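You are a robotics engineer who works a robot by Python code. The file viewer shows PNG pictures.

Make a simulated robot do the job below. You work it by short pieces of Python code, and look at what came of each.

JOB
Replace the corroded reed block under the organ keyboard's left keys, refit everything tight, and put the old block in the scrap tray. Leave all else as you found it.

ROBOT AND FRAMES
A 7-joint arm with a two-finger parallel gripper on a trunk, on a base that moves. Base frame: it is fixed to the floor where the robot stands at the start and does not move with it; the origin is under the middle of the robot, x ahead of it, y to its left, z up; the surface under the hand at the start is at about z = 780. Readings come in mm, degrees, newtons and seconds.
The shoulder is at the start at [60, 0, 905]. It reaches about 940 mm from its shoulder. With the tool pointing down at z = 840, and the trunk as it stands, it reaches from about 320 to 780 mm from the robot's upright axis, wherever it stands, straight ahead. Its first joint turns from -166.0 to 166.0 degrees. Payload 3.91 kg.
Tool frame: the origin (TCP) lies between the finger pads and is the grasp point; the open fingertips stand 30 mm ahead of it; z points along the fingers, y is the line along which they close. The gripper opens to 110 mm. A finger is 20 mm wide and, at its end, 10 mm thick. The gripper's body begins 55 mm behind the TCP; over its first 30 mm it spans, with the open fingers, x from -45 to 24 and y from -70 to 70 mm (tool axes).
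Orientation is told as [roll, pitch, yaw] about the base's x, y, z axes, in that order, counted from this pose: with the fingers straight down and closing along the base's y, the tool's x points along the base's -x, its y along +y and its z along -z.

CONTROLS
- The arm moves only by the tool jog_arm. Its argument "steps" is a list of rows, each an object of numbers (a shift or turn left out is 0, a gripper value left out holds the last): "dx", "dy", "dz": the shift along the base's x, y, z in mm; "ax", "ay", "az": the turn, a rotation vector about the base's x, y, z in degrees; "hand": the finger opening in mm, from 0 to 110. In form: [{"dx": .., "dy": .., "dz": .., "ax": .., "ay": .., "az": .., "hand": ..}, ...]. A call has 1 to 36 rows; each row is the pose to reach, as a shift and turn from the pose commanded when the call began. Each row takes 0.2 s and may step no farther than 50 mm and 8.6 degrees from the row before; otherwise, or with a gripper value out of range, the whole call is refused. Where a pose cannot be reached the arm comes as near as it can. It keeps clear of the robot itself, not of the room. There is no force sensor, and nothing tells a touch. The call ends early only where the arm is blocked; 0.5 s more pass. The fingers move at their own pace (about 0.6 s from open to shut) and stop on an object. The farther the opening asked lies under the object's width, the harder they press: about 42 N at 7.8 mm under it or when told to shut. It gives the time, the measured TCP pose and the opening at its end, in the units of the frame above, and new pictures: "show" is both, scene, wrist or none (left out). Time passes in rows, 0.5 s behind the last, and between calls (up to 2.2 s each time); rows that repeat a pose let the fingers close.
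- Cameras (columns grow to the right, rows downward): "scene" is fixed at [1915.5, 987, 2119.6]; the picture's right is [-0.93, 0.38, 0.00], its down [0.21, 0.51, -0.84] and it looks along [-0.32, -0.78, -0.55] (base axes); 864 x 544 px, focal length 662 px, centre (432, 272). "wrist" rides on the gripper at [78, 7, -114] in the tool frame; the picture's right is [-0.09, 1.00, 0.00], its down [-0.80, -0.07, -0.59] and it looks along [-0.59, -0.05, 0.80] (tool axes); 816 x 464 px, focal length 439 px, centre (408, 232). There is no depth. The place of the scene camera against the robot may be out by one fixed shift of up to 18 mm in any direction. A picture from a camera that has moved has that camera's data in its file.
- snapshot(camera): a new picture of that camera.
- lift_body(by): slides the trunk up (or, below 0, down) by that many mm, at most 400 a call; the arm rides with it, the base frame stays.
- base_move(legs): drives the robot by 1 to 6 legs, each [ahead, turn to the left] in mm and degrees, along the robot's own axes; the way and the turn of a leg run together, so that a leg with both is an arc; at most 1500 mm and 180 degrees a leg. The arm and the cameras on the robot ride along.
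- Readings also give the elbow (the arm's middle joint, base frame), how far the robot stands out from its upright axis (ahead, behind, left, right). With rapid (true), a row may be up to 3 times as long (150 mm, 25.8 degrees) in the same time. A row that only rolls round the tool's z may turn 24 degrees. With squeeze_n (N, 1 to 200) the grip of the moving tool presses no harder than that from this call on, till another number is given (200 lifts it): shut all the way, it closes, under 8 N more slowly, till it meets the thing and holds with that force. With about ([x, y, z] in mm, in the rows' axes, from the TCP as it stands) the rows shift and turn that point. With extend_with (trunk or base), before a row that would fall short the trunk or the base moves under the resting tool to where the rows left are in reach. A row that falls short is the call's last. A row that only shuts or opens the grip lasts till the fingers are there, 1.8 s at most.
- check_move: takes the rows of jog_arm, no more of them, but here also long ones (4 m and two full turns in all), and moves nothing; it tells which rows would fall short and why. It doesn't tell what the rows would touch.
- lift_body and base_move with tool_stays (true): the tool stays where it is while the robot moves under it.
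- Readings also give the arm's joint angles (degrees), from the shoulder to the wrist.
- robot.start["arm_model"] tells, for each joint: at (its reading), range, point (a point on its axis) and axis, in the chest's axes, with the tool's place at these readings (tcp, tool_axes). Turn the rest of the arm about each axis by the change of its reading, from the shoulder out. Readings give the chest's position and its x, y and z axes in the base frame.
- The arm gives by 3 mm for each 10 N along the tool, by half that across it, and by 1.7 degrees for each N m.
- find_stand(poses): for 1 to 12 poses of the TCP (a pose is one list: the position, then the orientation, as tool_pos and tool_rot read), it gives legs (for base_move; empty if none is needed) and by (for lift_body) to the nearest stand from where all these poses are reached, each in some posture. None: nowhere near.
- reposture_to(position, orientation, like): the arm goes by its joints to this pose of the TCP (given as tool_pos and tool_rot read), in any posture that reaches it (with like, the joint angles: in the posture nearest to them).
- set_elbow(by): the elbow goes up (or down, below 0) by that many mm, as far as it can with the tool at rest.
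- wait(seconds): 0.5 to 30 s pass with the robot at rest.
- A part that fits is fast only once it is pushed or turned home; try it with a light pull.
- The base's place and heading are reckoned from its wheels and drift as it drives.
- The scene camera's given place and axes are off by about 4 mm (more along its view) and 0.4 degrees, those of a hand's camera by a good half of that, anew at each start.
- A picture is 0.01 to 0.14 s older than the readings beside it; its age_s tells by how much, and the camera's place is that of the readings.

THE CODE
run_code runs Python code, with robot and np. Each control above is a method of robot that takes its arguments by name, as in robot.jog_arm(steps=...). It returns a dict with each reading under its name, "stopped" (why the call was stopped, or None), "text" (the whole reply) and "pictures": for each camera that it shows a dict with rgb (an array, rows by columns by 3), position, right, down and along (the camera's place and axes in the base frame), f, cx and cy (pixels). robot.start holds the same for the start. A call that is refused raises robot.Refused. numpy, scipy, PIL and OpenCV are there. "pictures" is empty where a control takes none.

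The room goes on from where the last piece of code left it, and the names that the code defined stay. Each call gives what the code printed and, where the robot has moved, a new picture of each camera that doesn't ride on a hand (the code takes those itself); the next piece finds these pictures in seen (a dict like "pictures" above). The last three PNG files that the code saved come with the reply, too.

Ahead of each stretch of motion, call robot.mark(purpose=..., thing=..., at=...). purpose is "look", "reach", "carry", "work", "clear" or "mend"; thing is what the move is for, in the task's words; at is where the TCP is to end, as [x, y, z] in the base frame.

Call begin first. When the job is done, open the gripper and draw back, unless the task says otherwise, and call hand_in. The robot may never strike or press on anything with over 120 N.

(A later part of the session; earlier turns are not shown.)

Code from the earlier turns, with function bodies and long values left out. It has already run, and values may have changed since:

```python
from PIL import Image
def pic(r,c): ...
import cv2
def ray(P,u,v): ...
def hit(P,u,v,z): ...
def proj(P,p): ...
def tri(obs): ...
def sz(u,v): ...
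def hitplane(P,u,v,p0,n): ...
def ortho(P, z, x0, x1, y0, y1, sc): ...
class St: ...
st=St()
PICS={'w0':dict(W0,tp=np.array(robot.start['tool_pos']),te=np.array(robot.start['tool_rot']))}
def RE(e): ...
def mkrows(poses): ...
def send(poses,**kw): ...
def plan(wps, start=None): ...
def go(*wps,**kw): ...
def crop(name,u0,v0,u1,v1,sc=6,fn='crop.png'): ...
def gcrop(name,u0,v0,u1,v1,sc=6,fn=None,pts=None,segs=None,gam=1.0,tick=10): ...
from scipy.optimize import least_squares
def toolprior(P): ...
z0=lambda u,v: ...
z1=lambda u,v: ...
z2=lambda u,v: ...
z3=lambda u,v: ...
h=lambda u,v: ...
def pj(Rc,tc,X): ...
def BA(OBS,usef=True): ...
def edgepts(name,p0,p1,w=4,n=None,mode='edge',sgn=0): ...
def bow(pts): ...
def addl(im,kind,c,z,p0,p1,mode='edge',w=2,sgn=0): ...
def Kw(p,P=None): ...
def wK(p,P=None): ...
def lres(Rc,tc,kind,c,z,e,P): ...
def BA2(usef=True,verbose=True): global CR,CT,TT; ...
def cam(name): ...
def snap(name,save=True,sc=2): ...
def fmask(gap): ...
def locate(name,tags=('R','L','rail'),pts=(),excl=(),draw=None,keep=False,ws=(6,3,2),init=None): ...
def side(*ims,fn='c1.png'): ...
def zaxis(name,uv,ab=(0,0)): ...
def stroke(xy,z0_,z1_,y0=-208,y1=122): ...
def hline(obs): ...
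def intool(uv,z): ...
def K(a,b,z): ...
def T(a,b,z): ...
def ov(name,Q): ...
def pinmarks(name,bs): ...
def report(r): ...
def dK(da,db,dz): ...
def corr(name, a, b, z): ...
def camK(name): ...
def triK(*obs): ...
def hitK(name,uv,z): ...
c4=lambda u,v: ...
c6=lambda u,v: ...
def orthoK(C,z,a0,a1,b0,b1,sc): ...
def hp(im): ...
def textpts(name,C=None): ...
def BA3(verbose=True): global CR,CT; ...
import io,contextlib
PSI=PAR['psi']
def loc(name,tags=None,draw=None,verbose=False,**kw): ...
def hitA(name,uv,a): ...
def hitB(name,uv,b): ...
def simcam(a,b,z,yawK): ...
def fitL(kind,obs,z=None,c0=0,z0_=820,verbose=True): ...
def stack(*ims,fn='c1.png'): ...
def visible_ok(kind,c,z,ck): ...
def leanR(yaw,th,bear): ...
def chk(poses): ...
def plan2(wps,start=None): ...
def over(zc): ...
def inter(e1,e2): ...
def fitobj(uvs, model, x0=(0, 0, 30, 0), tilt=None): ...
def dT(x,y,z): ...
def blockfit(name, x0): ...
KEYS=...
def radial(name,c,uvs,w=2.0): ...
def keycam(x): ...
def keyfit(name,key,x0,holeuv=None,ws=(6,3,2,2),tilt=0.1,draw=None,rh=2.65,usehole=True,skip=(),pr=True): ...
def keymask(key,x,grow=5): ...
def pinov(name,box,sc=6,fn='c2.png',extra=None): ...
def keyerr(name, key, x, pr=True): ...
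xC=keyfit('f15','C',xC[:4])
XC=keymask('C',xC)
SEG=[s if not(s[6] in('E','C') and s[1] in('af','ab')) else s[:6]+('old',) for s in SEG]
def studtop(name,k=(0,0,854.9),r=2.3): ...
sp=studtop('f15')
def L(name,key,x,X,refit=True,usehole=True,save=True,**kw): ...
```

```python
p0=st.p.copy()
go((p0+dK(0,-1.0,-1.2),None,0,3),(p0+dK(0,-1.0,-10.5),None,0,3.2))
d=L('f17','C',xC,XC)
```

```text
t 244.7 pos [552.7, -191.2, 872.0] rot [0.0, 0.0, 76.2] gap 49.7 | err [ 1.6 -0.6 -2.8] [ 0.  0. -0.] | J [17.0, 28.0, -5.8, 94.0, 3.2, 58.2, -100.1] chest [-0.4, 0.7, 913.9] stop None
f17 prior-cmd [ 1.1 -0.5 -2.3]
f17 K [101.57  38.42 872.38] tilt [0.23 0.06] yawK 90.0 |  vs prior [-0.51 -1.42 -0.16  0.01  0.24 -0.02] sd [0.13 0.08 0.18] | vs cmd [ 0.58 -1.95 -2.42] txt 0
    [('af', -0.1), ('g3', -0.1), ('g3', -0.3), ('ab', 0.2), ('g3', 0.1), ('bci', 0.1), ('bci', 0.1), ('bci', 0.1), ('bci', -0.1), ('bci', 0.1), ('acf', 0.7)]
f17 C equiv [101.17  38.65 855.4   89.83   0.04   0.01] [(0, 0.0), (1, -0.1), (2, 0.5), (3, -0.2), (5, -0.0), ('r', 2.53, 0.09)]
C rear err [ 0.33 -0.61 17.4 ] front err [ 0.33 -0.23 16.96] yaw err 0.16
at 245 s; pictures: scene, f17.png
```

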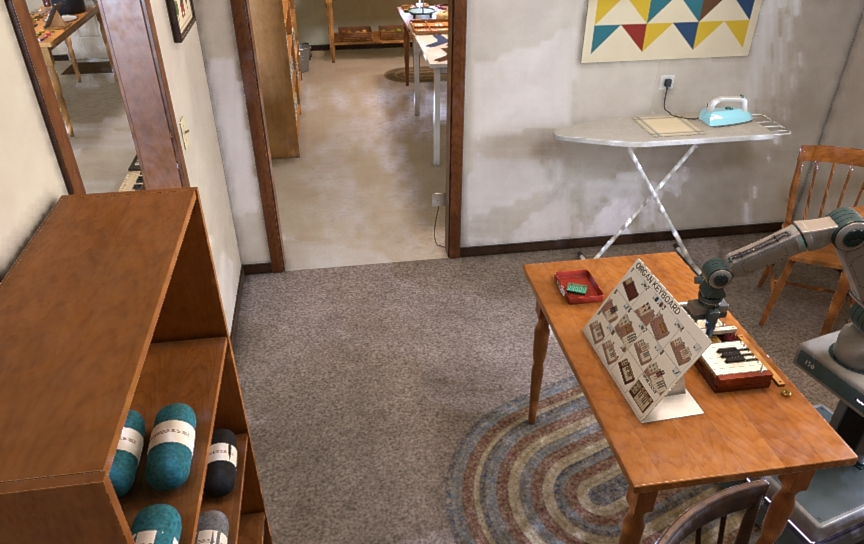

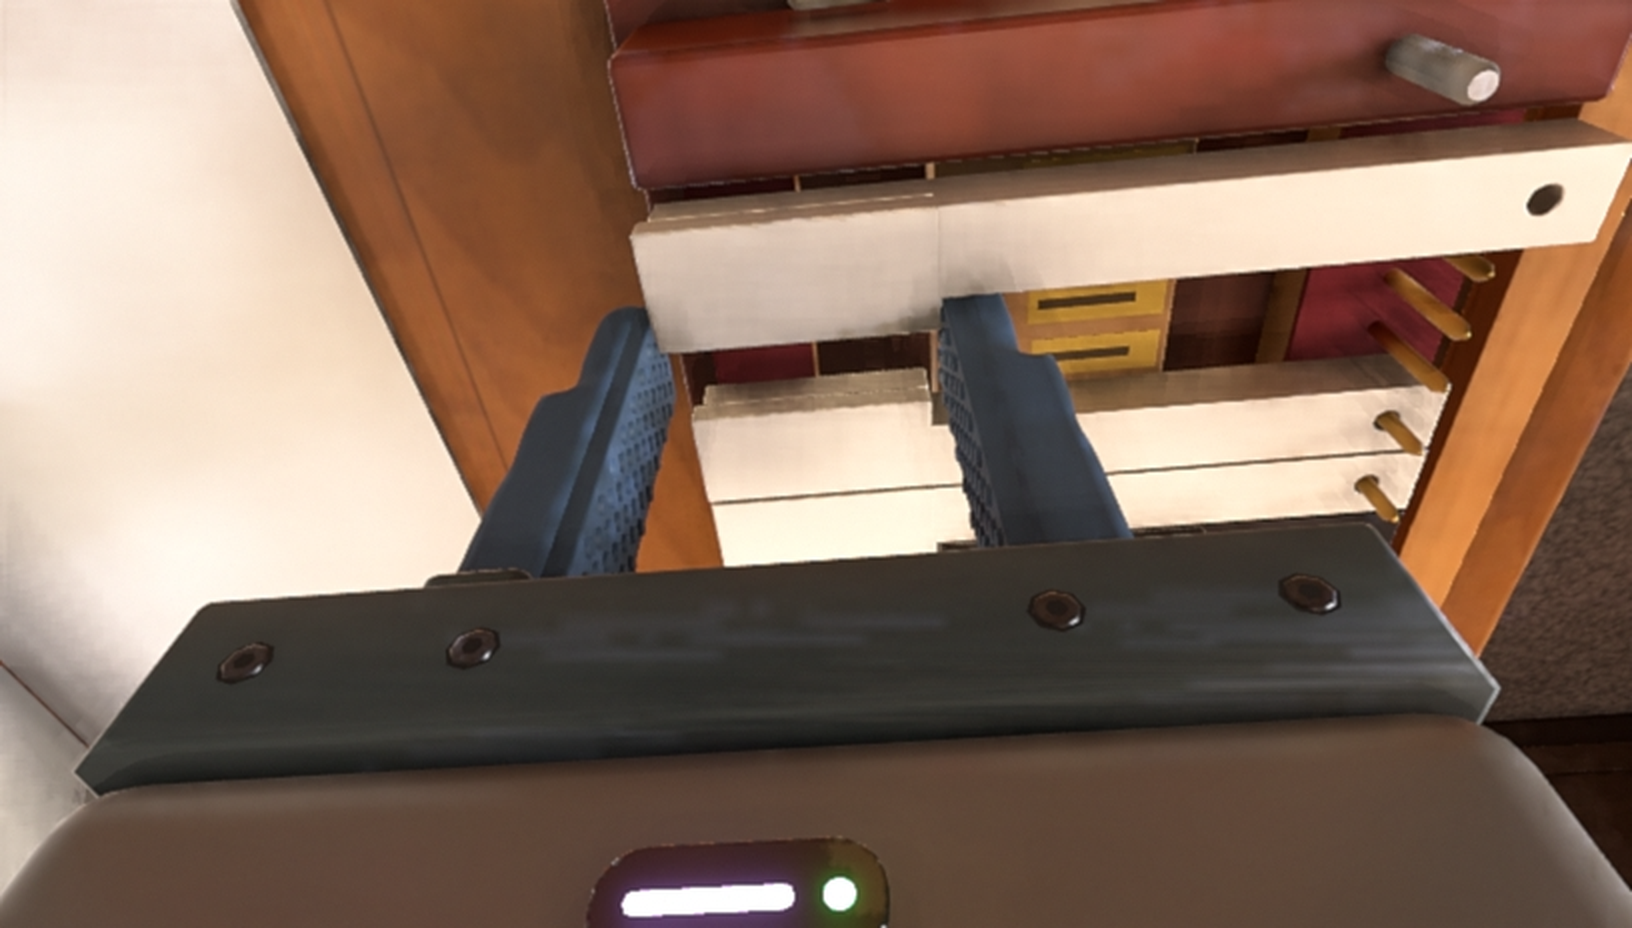

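```python
go((st.p+dK(-0.2,0.2,-10),None,0,3.4))
d=L('f18','C',xC,XC,usehole=False,save=False)
if np.abs(d[1,:2]).max()<1.0:
    robot.mark(purpose='work',thing='white key C',at=Kw([101.15,38.7,855]).tolist())
    p0=st.p.copy();c=-0.5*d[1,:2]
    go((p0+dK(*c,-3),None,0,3.2),(p0+dK(*c,-d[1,2]-2),None,0,3.2))
    d=L('f19','C',xC,XC,usehole=False)
    stack(gcrop('f19',290,40,816,280,3),gcrop('e13',290,40,816,280,3),fn='c1.png')
```

```text
t 245.6 pos [550.4, -191.8, 861.7] rot [0.0, 0.0, 76.1] gap 49.7 | err [-0.6 -1.4 -3.1] [ 0.   0.  -0.1] | J [17.1, 28.5, -5.7, 94.8, 3.2, 56.8, -100.2] chest [-0.5, 0.8, 913.9] stop None
f18 prior-cmd [-0.1 -1.7 -2.8]
f18 K [100.64  37.72 862.95] tilt [0.16 0.01] yawK 89.8 |  vs prior [-0.27 -0.97  0.93  0.07  0.14 -0.1 ] sd [0.14 0.24 0.26] | vs cmd [-0.34 -2.65 -1.85] txt 0
    [('g3', -0.0), ('g3', -0.1), ('ab', 0.1), ('g3', 0.1), ('acf', 0.0), ('afb', -0.1), ('aff1', 0.0), ('aff2', -0.3)]
f18 C equiv [101.1   38.6  855.54  89.84   0.02   0.03] [(0, 0.0), (1, -0.2), (2, 0.0), (3, -0.2), (5, -0.1)]
C rear err [-0.56 -0.8   7.7 ] front err [-0.56 -0.87  7.38] yaw err -0.03
t 246.4 pos [550.6, -190.8, 856.1] rot [0.0, 0.1, 76.2] gap 49.7 | err [-0.7 -0.8  0.7] [-0.1  0.  -0. ] | J [17.1, 29.2, -5.6, 95.2, 3.1, 55.8, -100.2] chest [-0.9, 0.9, 914.0] stop None
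f19 prior-cmd [-0.8 -1.  -0.3]
f19 K [100.54  38.37 855.39] tilt [0.12 0.03] yawK 90.04 |  vs prior [ 0.12 -1.31  0.25  0.13  0.02 -0.02] sd [0.13 0.35 0.26] | vs cmd [-0.66 -2.35 -0.03] txt 0
    [('ab', 0.2), ('g3', -0.1), ('acf', 1.1), ('afb', -0.1), ('aff1', -0.1), ('aff2', -0.2)]
f19 C equiv [101.07  38.52 855.55  89.83  -0.01  -0.  ] [(0, -0.0), (1, -0.0), (2, -0.0), (3, -0.1), (5, 0.0)]
C rear err [-0.55 -0.62  0.13] front err [-0.55 -0.13 -0.17] yaw err 0.22
at 246 s; pictures: scene, f19.png, c1.png
```

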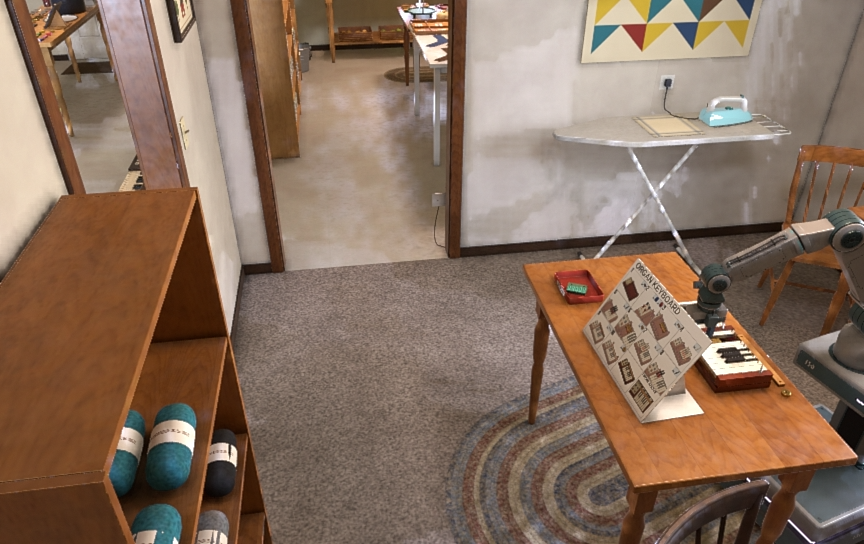

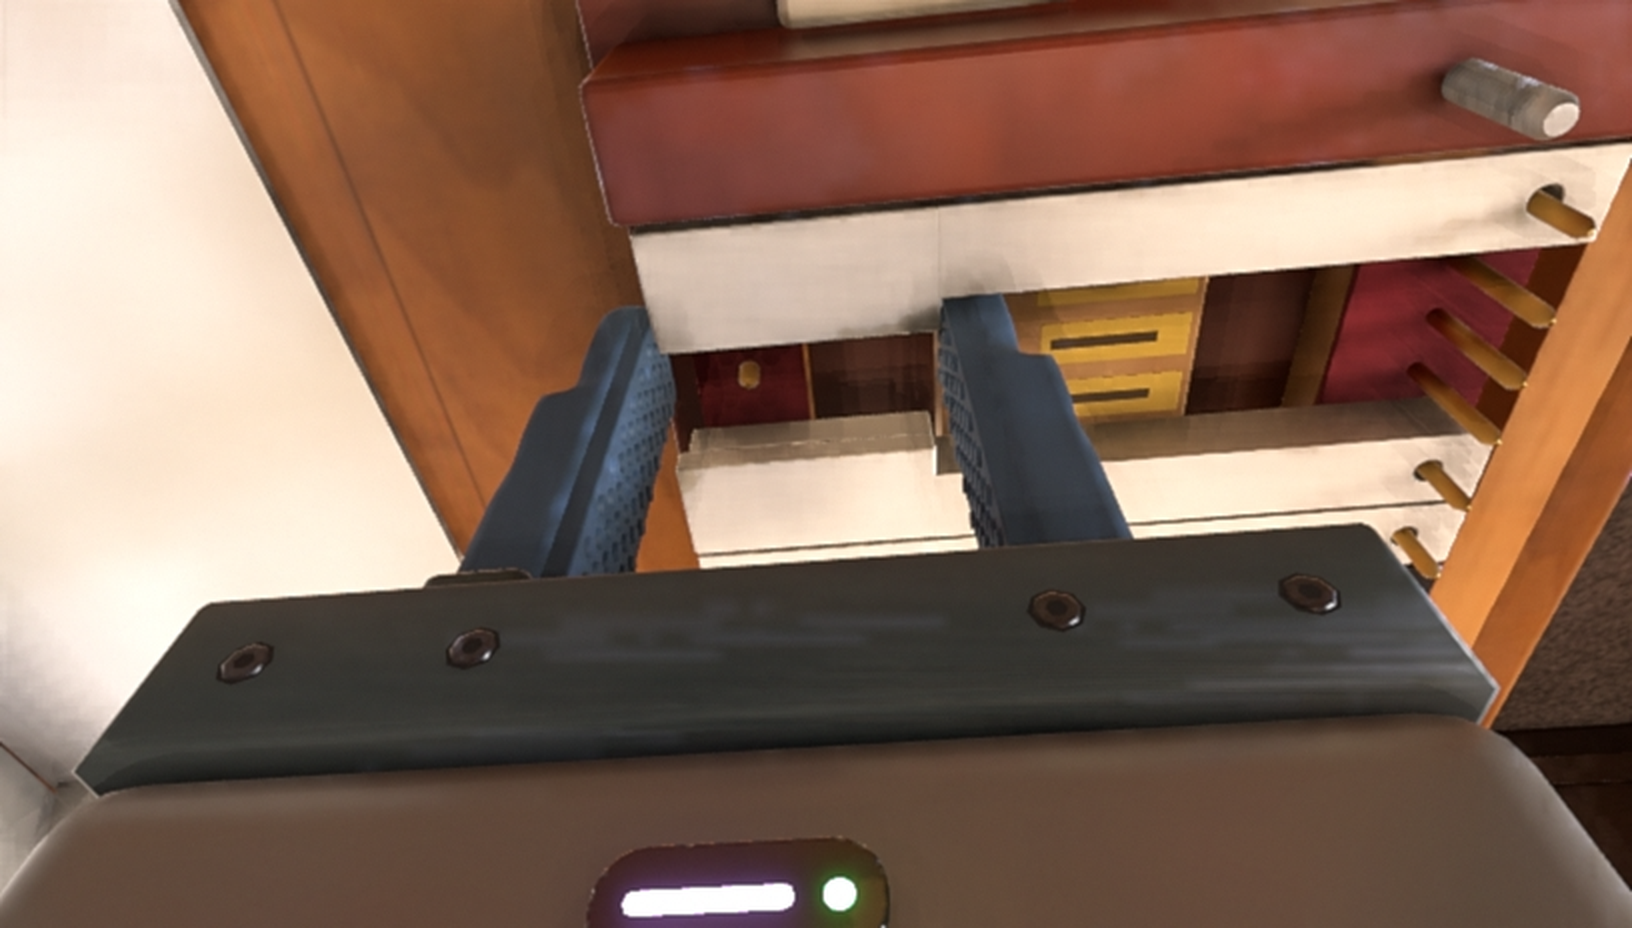

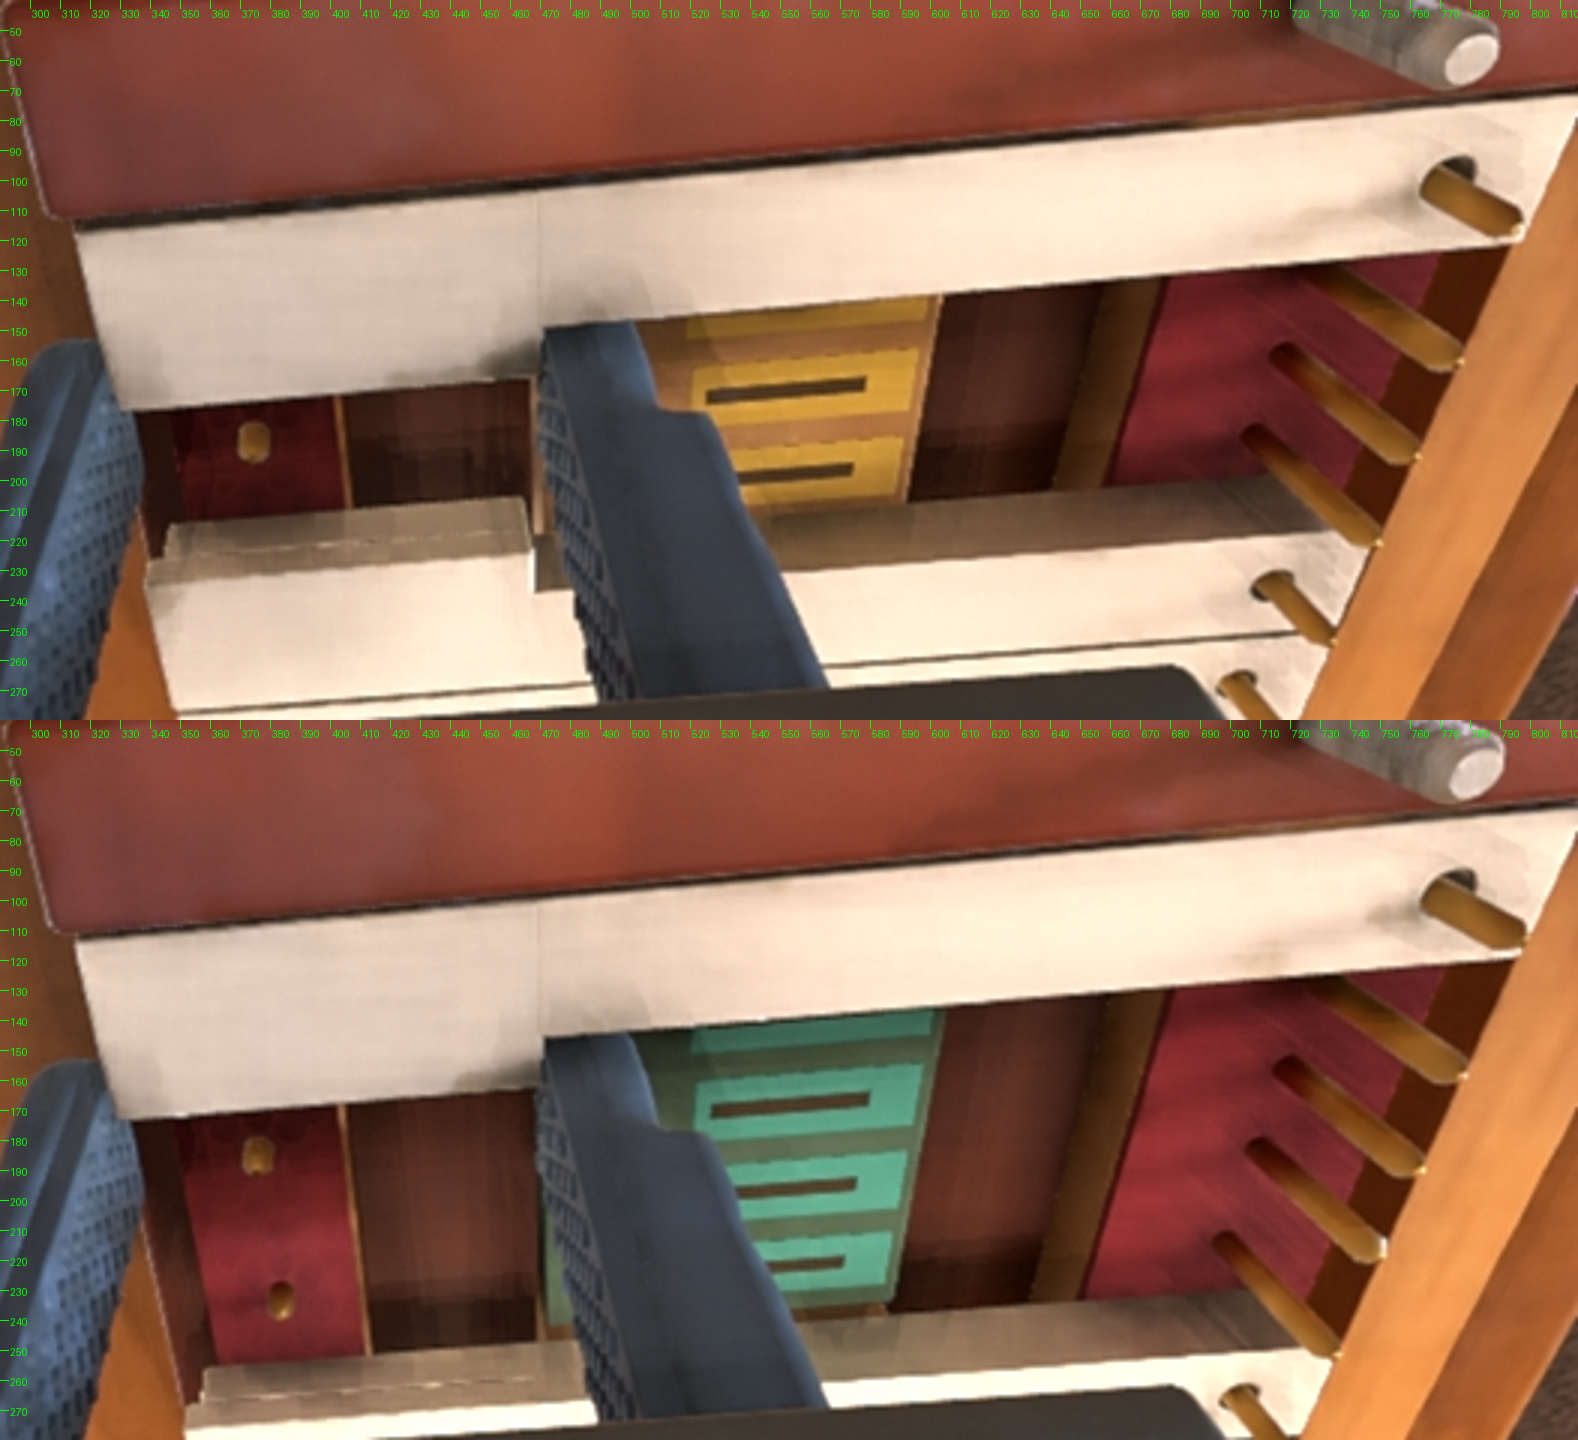

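```python
for n in ['k3','k4','k5','k6','k7','k8','k9','k11','k12','k13','k14','k15','k16','k19','k20','k21','k22','k23','k24','k25','k26']:
    P=PICS[n]; print(n,'cmdK',wK(P['cp']).round(1),'ce',P['ce'].round(2),'readK',wK(P['tp']).round(1),'vis',wK(TT[n][0]).round(1) if n in TT else None,P['gap'])
def multi(ns,fn,box=(200,0,620,290),sc=2,gam=0.8):
    ims=[gcrop(n,*box,sc,gam=gam,tick=20) for n in ns];w,h_=ims[0].size
    o=Image.new('RGB',(w*2,h_*((len(ims)+1)//2)))
    for i,m in enumerate(ims): o.paste(m,((i%2)*w,(i//2)*h_))
    o.save(fn)
multi(['k20','k23','k25','k26'],'c1.png');multi(['k4','k6','k13','k16'],'c2.png')
Image.fromarray(PICS['k26']['rgb']).resize((1632,928),Image.LANCZOS).save('c3.png')
```

```text
k3 cmdK [ 24.6  35.9 867.2] ce [  0.     0.   -13.73] readK [ 24.8  34.7 865.8] vis [ 24.4  34.6 865.7] 15.1
k4 cmdK [ 24.4  37.  866.9] ce [  0.     0.   -13.73] readK [ 25.1  36.2 864. ] vis [ 23.5  35.6 865.4] 10.5
k5 cmdK [ 24.4  37.  870.9] ce [  0.     0.   -13.73] readK [ 24.5  34.8 868.3] vis [ 23.9  35.2 869. ] 10.5
k6 cmdK [ 24.4  37.  912.9] ce [  0.     0.   -13.73] readK [ 24.2  34.5 911. ] vis [ 23.2  34.9 911.6] 10.5
k7 cmdK [  24.1 -160.4  832.5] ce [  0.     0.   -13.79] readK [  25.1 -161.8  829. ] vis [  22.9 -161.7  831.3] 10.5
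k8 cmdK [  24.1 -160.4  828. ] ce [  0.     0.   -13.79] readK [  25.8 -161.   827.3] vis [  24.8 -161.4  827.3] 10.5
k9 cmdK [  24.1 -148.4  896.5] ce [  0.     0.   -13.79] readK [  24.1 -150.8  893. ] vis [  24.6 -151.   892.7] 21.6
k11 cmdK [ 22.7  62.  868.2] ce [  0.     0.   -13.79] readK [ 23.   58.7 864.8] vis [ 23.5  59.8 865.5] 17.9
k12 cmdK [ 23.2  61.7 868.1] ce [  0.     0.   -13.79] readK [ 25.7  59.8 864.9] vis [ 24.1  59.9 865.6] 10.7
k13 cmdK [ 23.2  61.7 913.1] ce [  0.     0.   -13.79] readK [ 24.3  60.1 910. ] vis [ 23.9  59.6 910.6] 10.7
k14 cmdK [  23.6 -128.3  834. ] ce [  0.     0.   -13.79] readK [  23.1 -131.3  831.3] vis [  22.7 -129.6  832.2] 10.7
k15 cmdK [  24.8 -128.6  828. ] ce [  0.     0.   -13.79] readK [  26.  -131.3  826.7] vis [  25.1 -130.5  826.3] 10.7
k16 cmdK [  23.6 -123.3  892. ] ce [  0.     0.   -13.79] readK [  26.1 -125.4  888.7] vis [  24.3 -125.1  890. ] 18.8
k19 cmdK [ 25.3  49.2 853.8] ce [  0.     0.   -13.79] readK [ 27.   49.1 852.5] vis [ 25.7  48.2 853.1] 13.5
k20 cmdK [ 25.6  48.7 853.4] ce [  0.     0.   -13.99] readK [ 26.6  47.9 852.4] vis [ 26.2  47.5 853. ] 8.8
k21 cmdK [ 25.6  48.7 859.4] ce [  0.     0.   -13.99] readK [ 27.1  47.3 857.8] vis [ 26.1  47.8 858.1] 8.8
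k22 cmdK [ 25.6  48.7 903.4] ce [  0.     0.   -13.99] readK [ 26.8  48.3 903.4] vis [ 26.1  47.5 902.9] 8.8
k23 cmdK [ 25.6   1.7 910. ] ce [  0.     0.   -13.99] readK [ 27.8  -0.4 909. ] vis [ 26.4   0.6 908.8] 8.8
k24 cmdK [  25.6 -198.3  821. ] ce [  0.     0.   -13.99] readK [  27.5 -199.1  820.3] vis [  26.7 -199.9  818.5] 8.8
k25 cmdK [  24.9 -198.3  815.8] ce [  0.     0.   -13.99] readK [  26.1 -199.1  813. ] vis [  26.  -199.   813.6] 8.8
k26 cmdK [  39.6 -188.3  892. ] ce [  0.     0.   -13.99] readK [  42.2 -190.3  890.3] vis [  40.3 -190.   889. ] 20.0
at 246 s; pictures: c1.png, c2.png, c3.png
```

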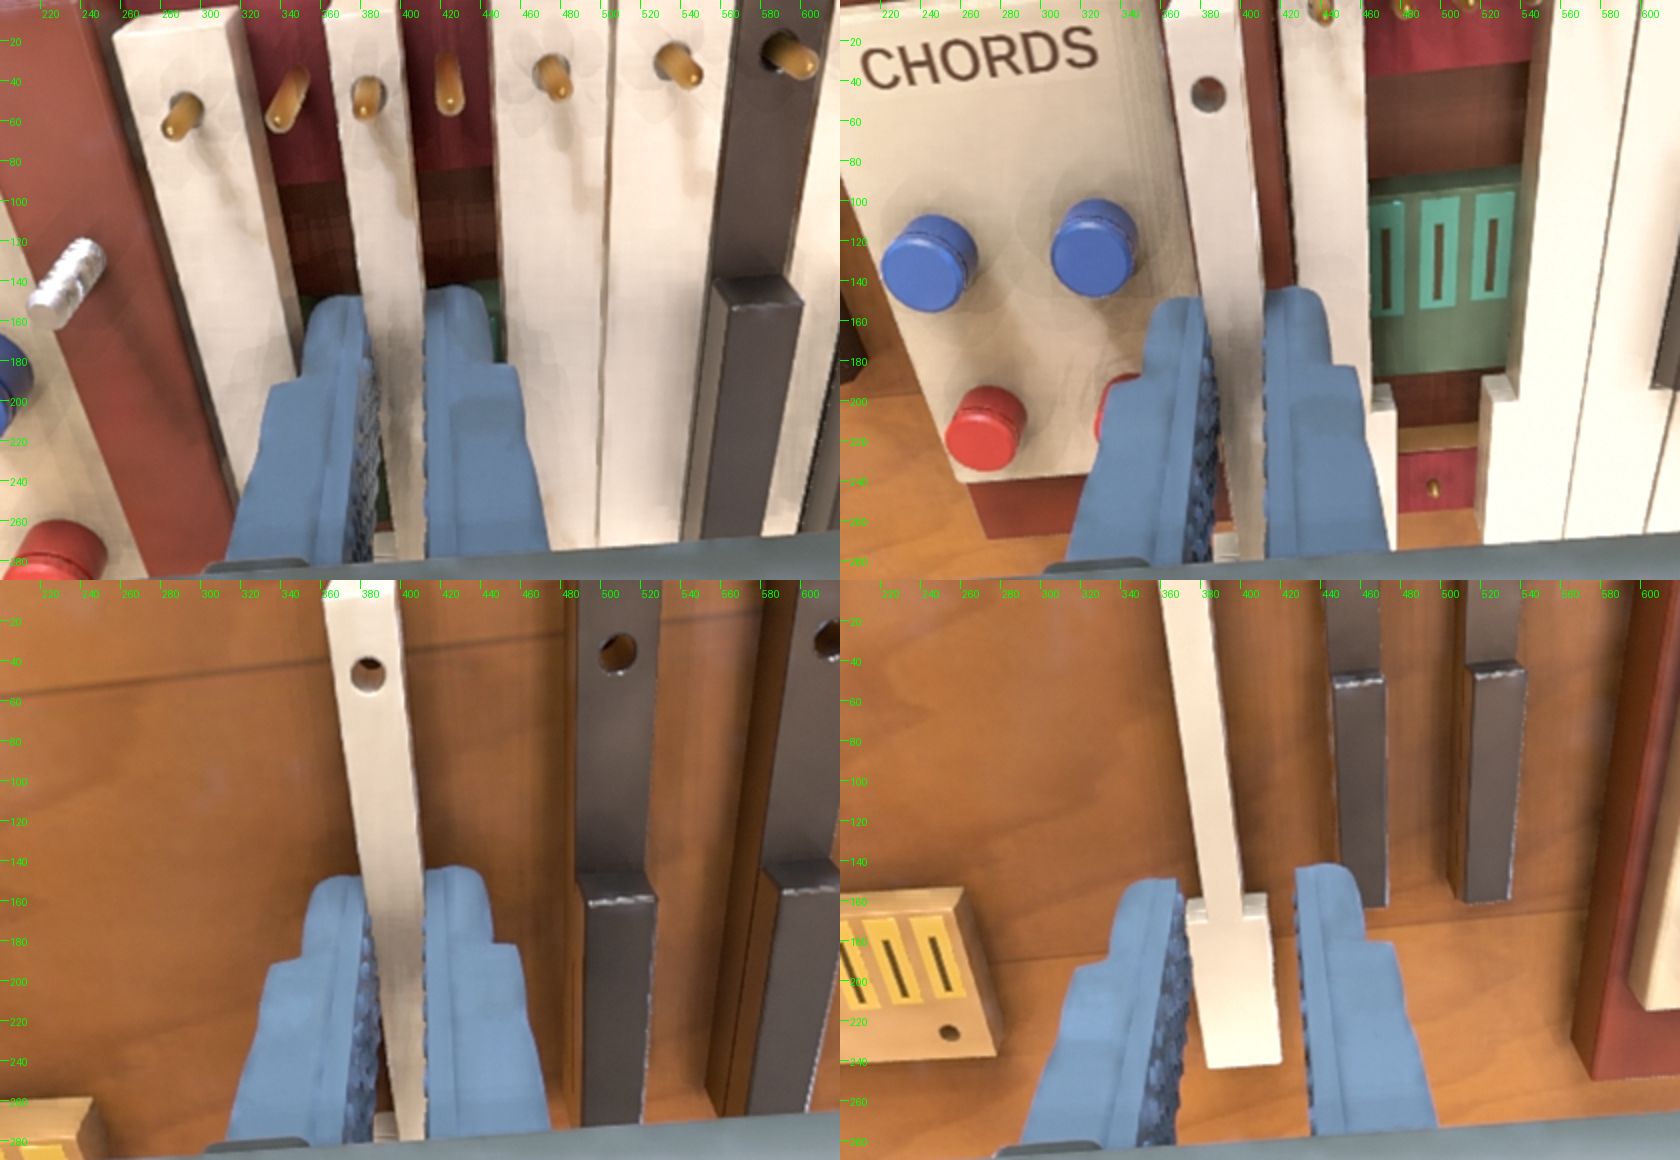

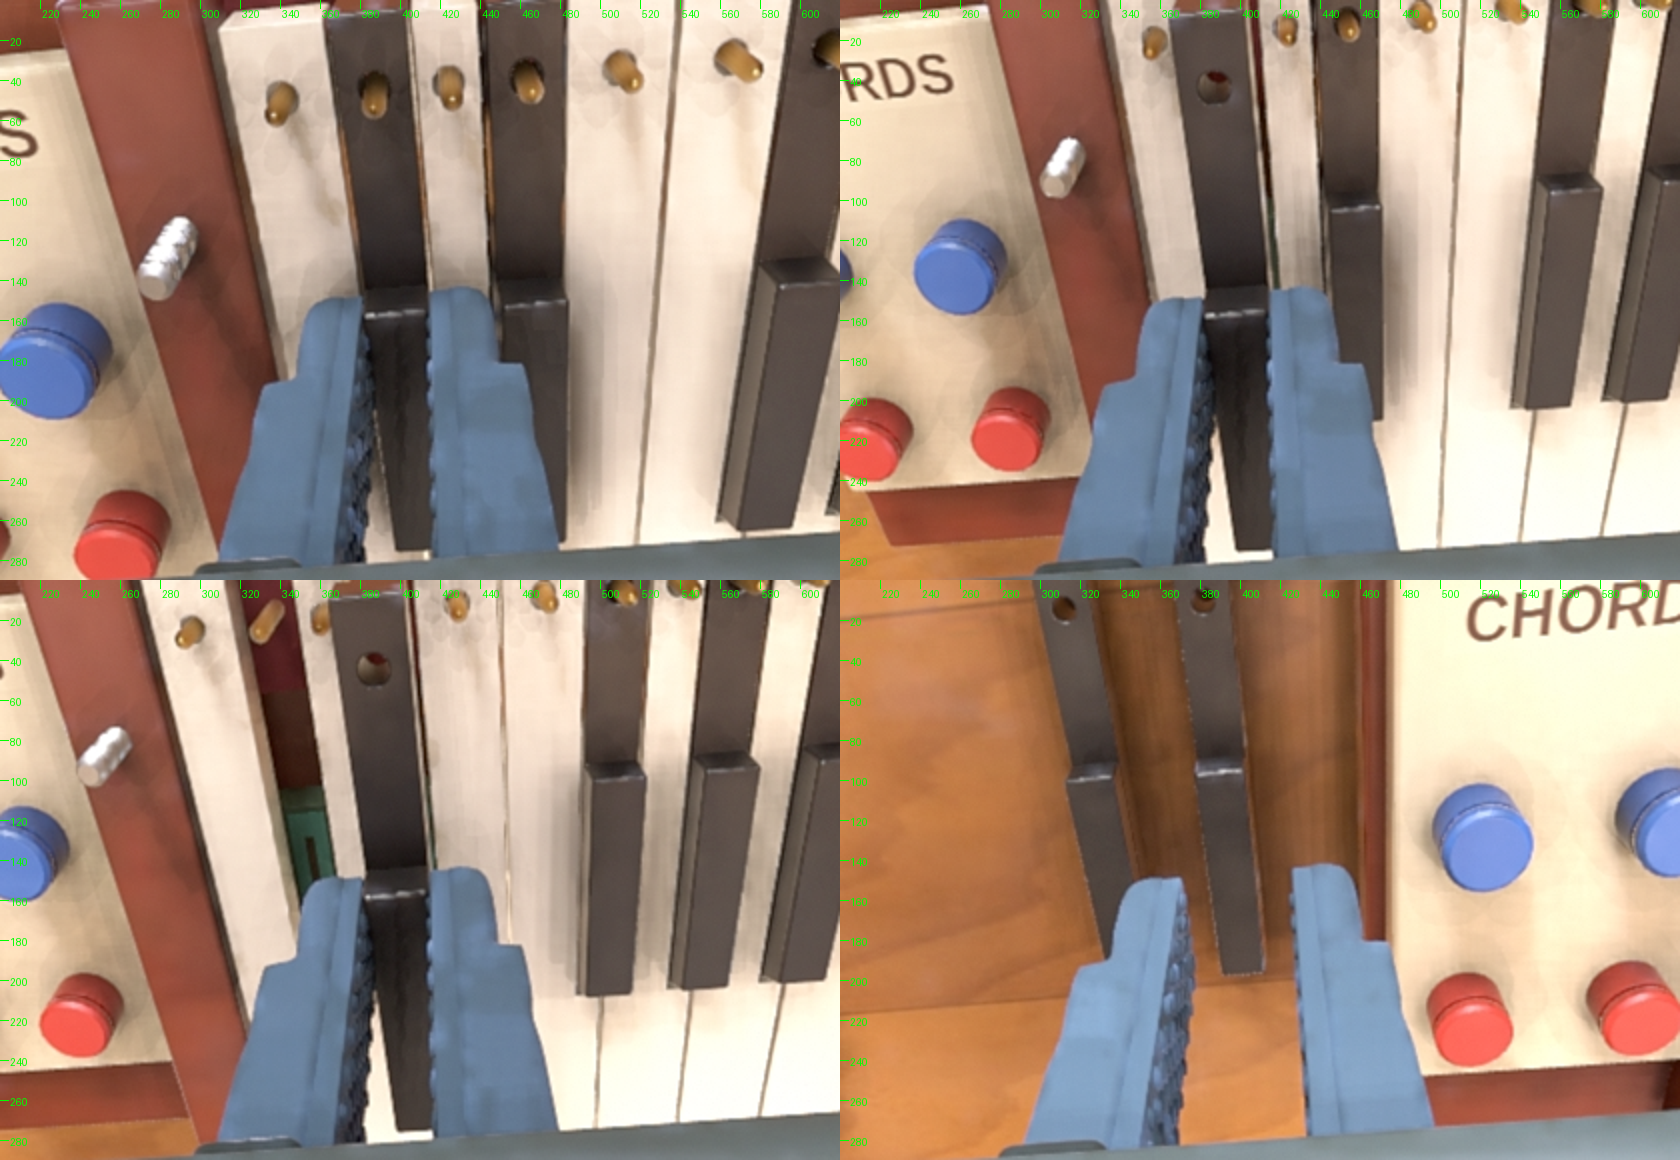

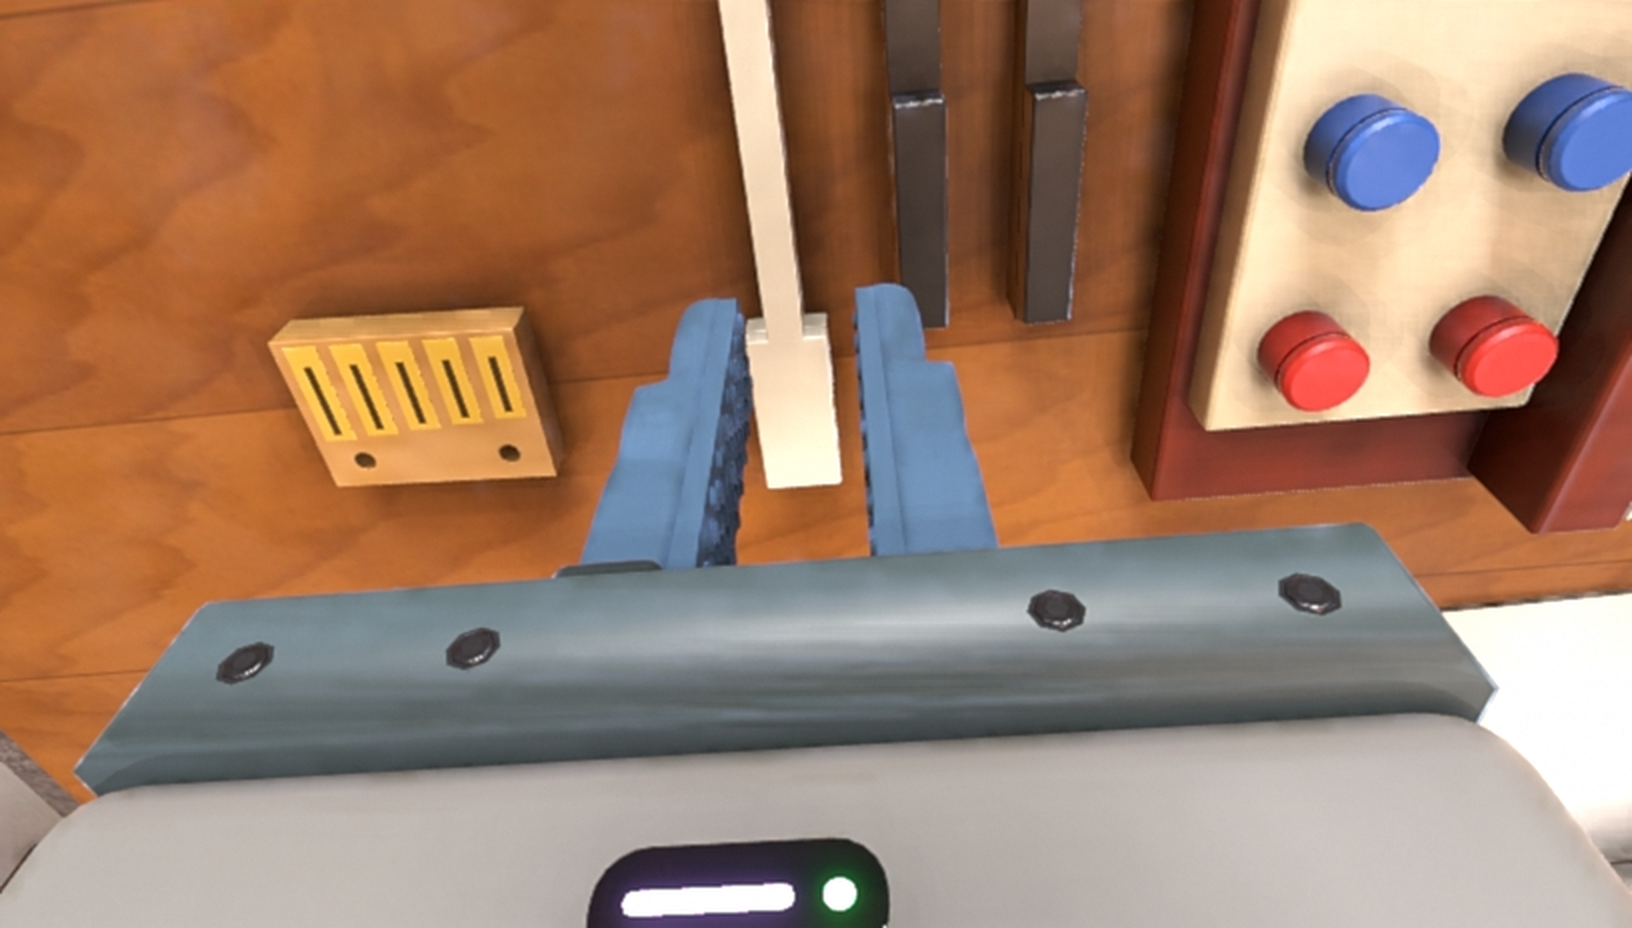

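```python
KEYS['D']['segs']=[((-29,42.65),(72,42.65)),((-29,52.65),(72,52.65)),((-31,43.5),(-31,51.8)),((78,36.45),(124,36.45)),((78,58.85),(124,58.85)),((126.5,38),(126.5,57))]
for n in['k23','k25']: keyfit(n,'D',[26.2,47.6,853,0])
robot.mark(purpose='clear',thing='white key C',at=Kw([98,36,888]).tolist())
p0=st.p.copy()
go((p0+dK(0.3,0.4,1.5),None,60,3),(None,None,60),(p0+dK(0.3,2.5,12),None,60,15),(K(99,38,888),None,60,25))
snap('f20')
robot.mark(purpose='reach',thing='white key D',at=Kw([26,-199,813.6]).tolist())
go((K(55,-110,893),PSI+38,24,42),(K(27,-192,868),PSI+5,22,30),(K(26,-199,840),PSI,22,16),(K(26,-199,831),None,22,4.5))
snap('f21')
x=keyfit('f21','D',[26.2,47.6,870.3,0],draw='c1.png')
```

```text
k23 D equiv [ 27.47  46.64 845.76  -0.37  -0.    -0.  ] [(0, -0.1), (0, -0.0), (1, -0.2), ('r', 2.35, 0.13)]
k25 D equiv [ 25.63  47.67 853.44  -0.08   0.    -0.  ] [(0, 0.0), (0, 0.0), (1, -0.0), (2, 2.2), ('r', 2.51, 0.09)]
t 247.7 pos [548.1, -191.5, 889.4] rot [0.0, 0.3, 76.4] gap 60.0 | err [-0.3 -1.1 -0.9] [-0.3  0.1  0.2] | J [17.2, 26.4, -5.6, 93.5, 2.7, 60.2, -99.9] chest [-0.5, 0.8, 913.8] stop None
f20 prior-cmd [-0.3 -0.9 -1. ]
t 251.2 pos [421.4, -404.3, 830.6] rot [0.2, -0.2, -13.6] gap 21.8 | err [ 0.4 -1.2 -2.7] [ 0.1 -0.2  0.2] | J [29.0, 35.4, -27.4, 93.3, 19.0, 56.0, -49.1] chest [-0.5, 0.6, 914.1] stop None
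f21 prior-cmd [ 0.4 -1.7 -2.6]
f21 D equiv [ 25.62  47.78 869.76   0.25   0.     0.  ] [(0, -0.0), (1, -0.1), ('r', 2.49, 0.07)]
at 251 s; pictures: scene, f20.png, f21.png, c1.png
```

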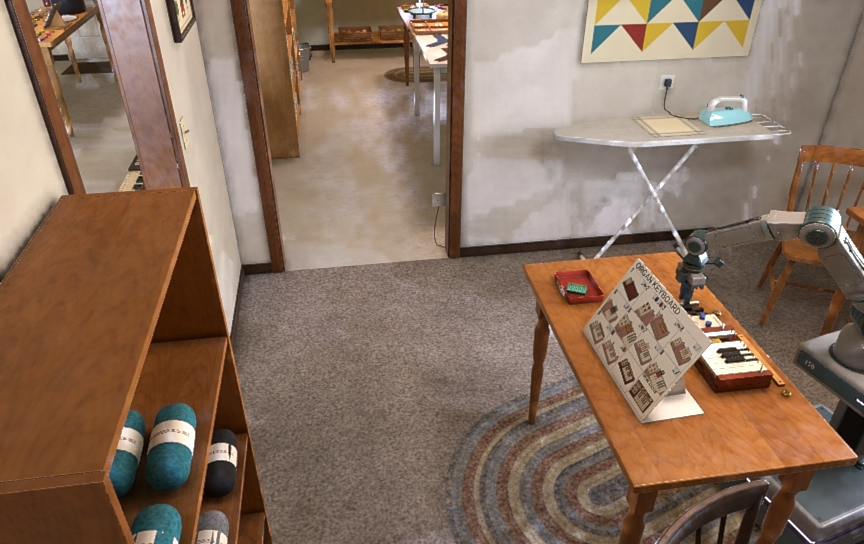

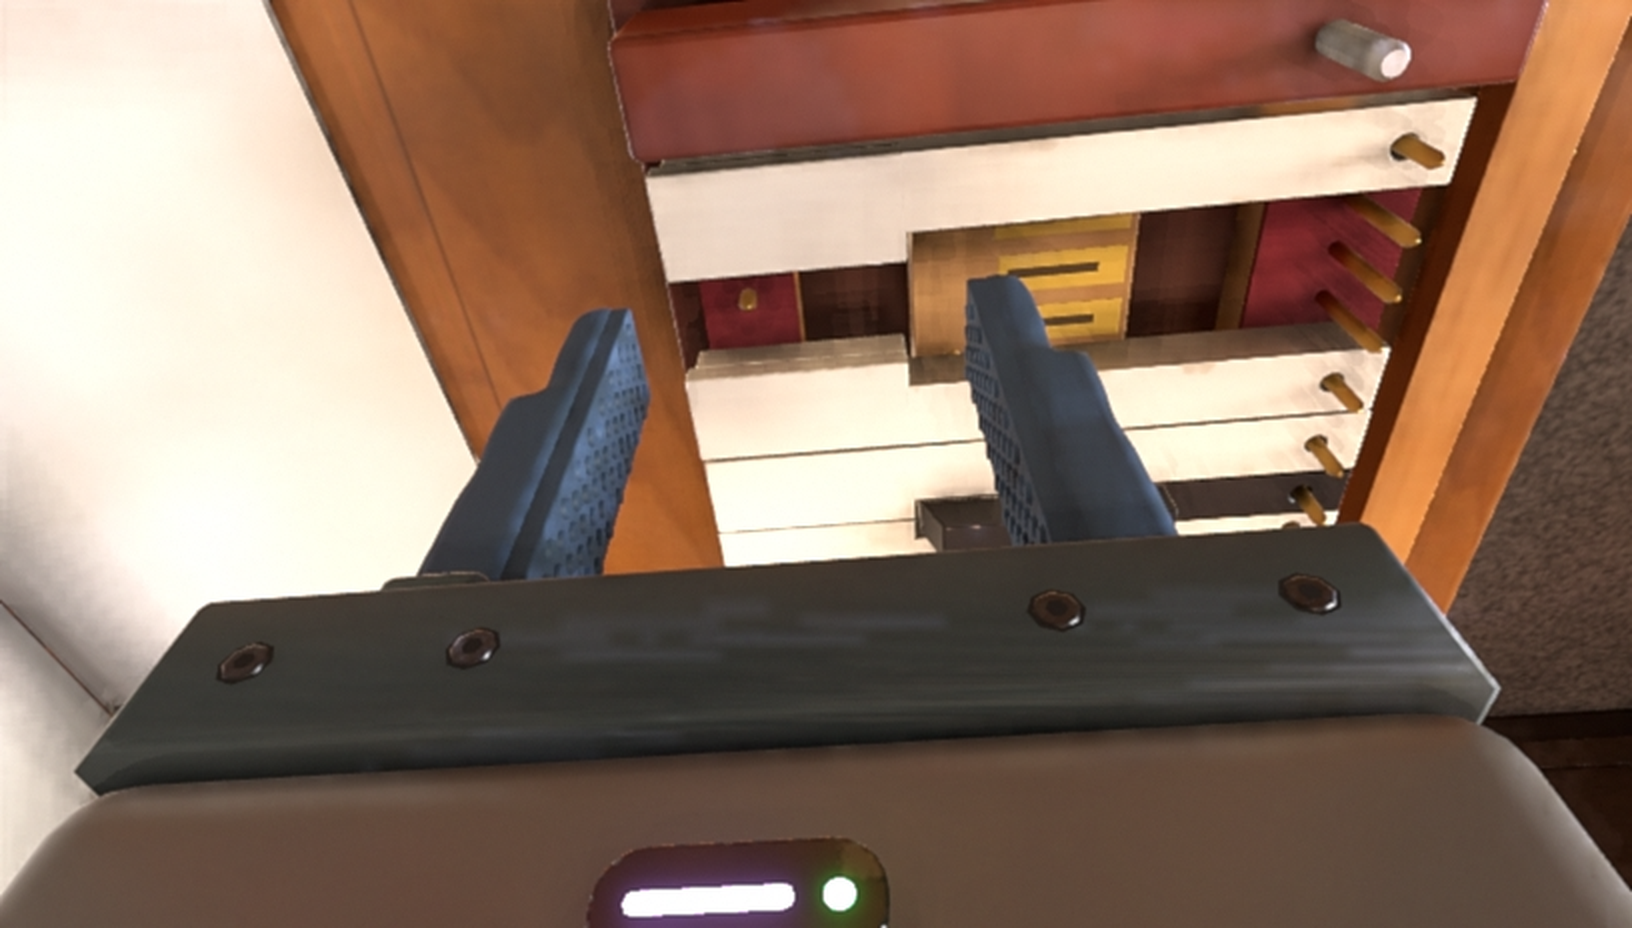

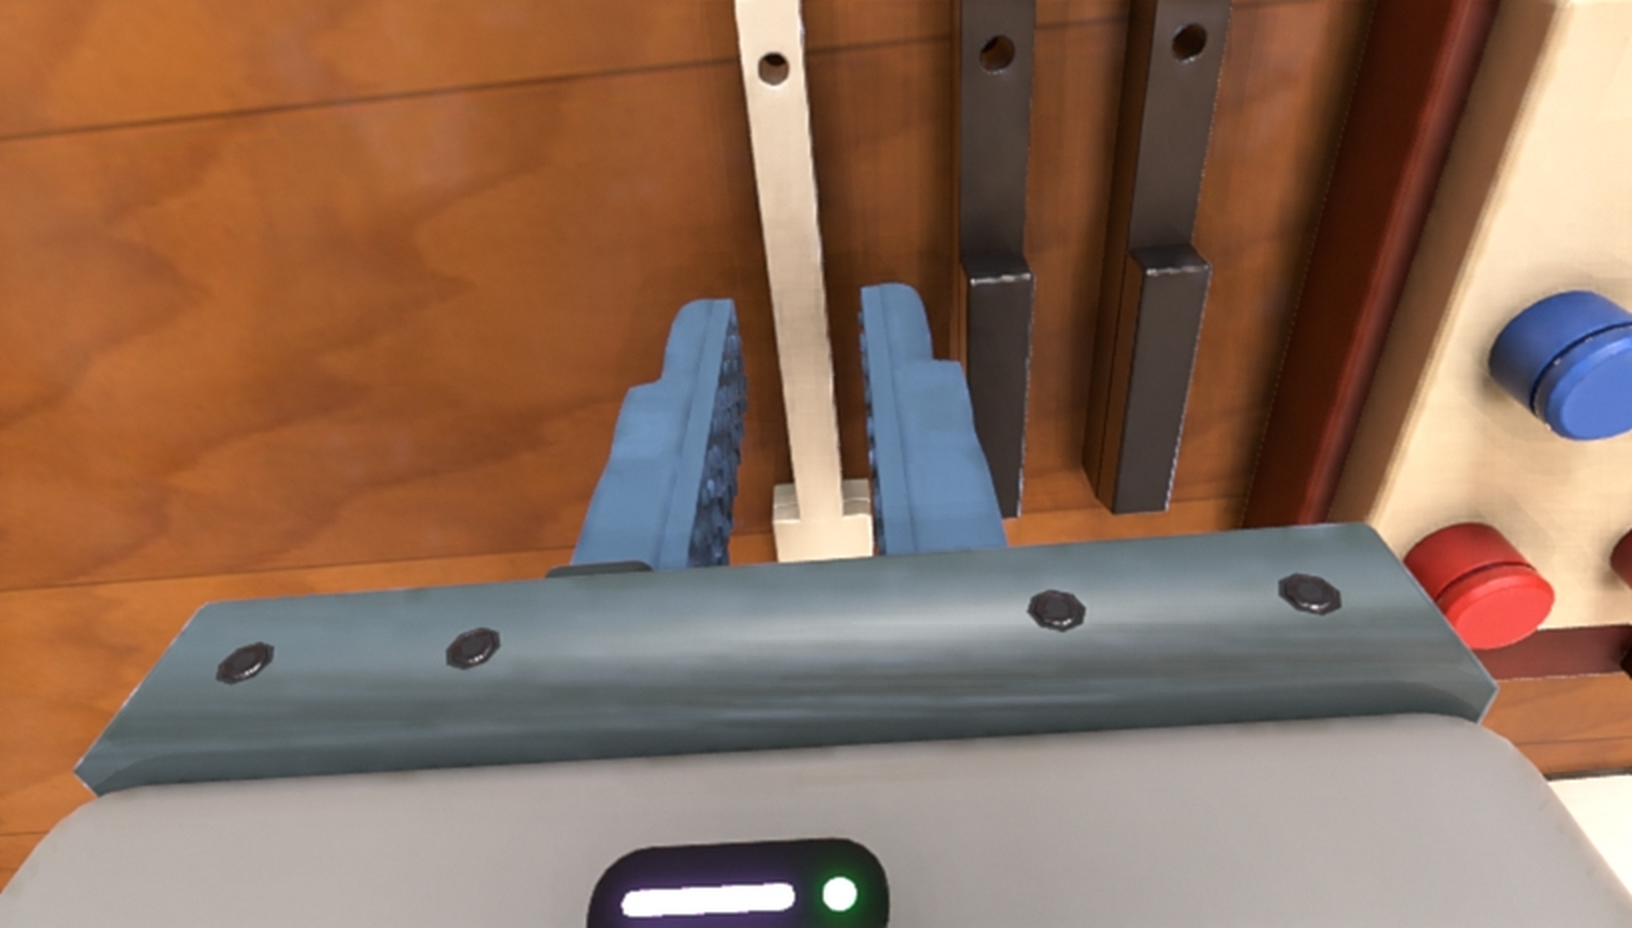

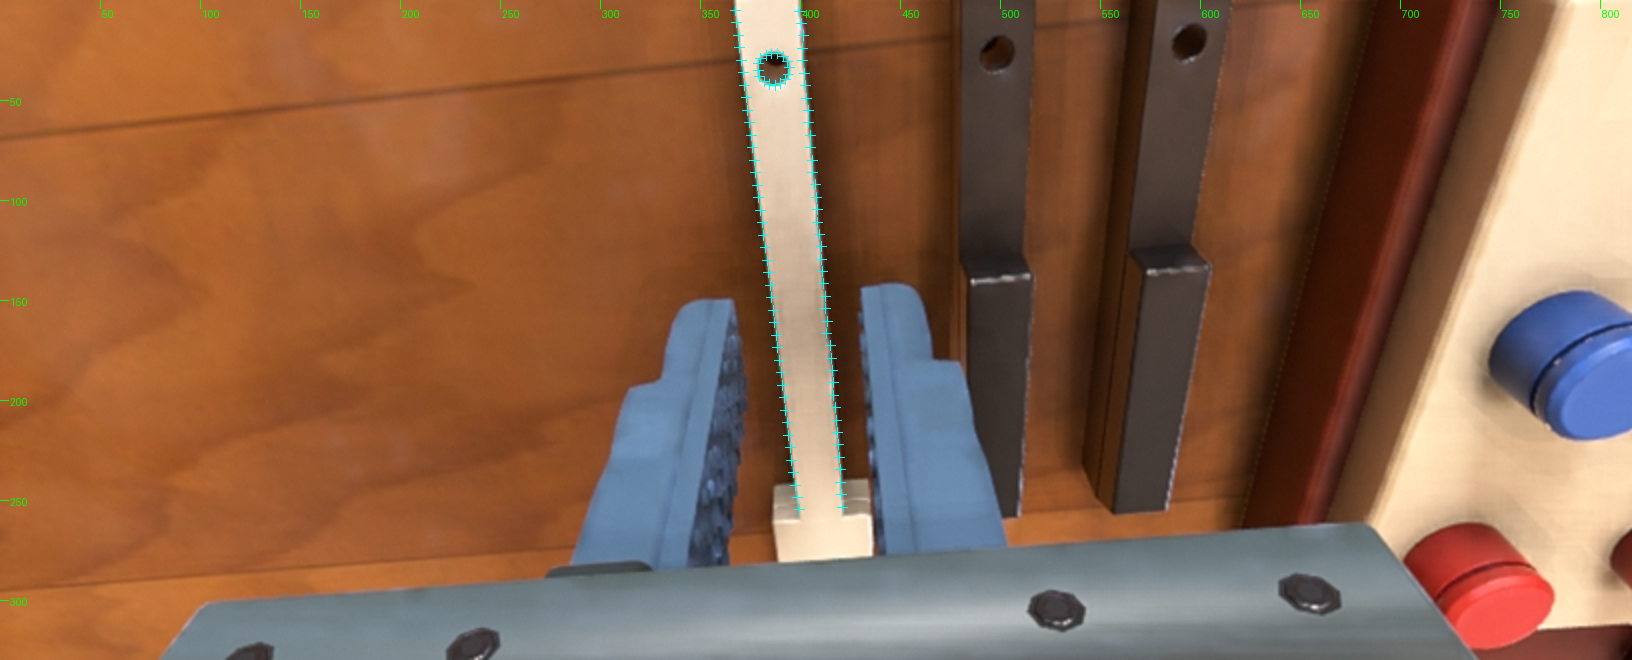

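```python
TAGS=['R','F','E','C']
p=loc('f21',verbose=True)
z=(p[2]+39.4+x[2])/2
go((st.p+dK(0.2,-0.1,853.3-z),PSI-0.2,16,4.5))
snap('f22');p=loc('f22');x=keyfit('f22','D',[26,47.6,p[2]+39.4,0],skip=(2,))
```

```text
f21 K [  25.7  -198.81  830.75] tilt [ 0.2  -0.11] yawK 0.22 |  vs prior [ 0.08 -0.02  0.08  0.01 -0.   -0.01] sd [1.11 1.48 0.99] | vs cmd [ 0.46 -1.74 -2.55] txt 0
    [('apf', 0.0), ('abf', -0.0)]
t 252.4 pos [422.4, -406.4, 815.0] rot [0.1, -0.2, -13.6] gap 15.9 | err [ 1.2 -3.1 -1.6] [ 0.  -0.2  0.4] | J [29.5, 36.8, -26.7, 93.7, 19.6, 54.2, -49.6] chest [-0.5, 0.6, 914.1] stop None
f22 prior-cmd [ 0.7 -2.7 -1.9]
f22 K [  26.33 -199.77  814.91] tilt [ 0.18 -0.15] yawK 0.08 |  vs prior [-0.08  0.02  0.19  0.02 -0.03 -0.01] sd [1.19 1.48 0.93] | vs cmd [ 0.66 -2.68 -1.73] txt 0
f22 D equiv [ 26.51  46.87 855.02   0.35  -0.    -0.  ] [(0, -0.0), (0, 0.0), (1, -0.1), ('r', 2.5, 0.06)]
at 252 s; pictures: scene, f22.png
```

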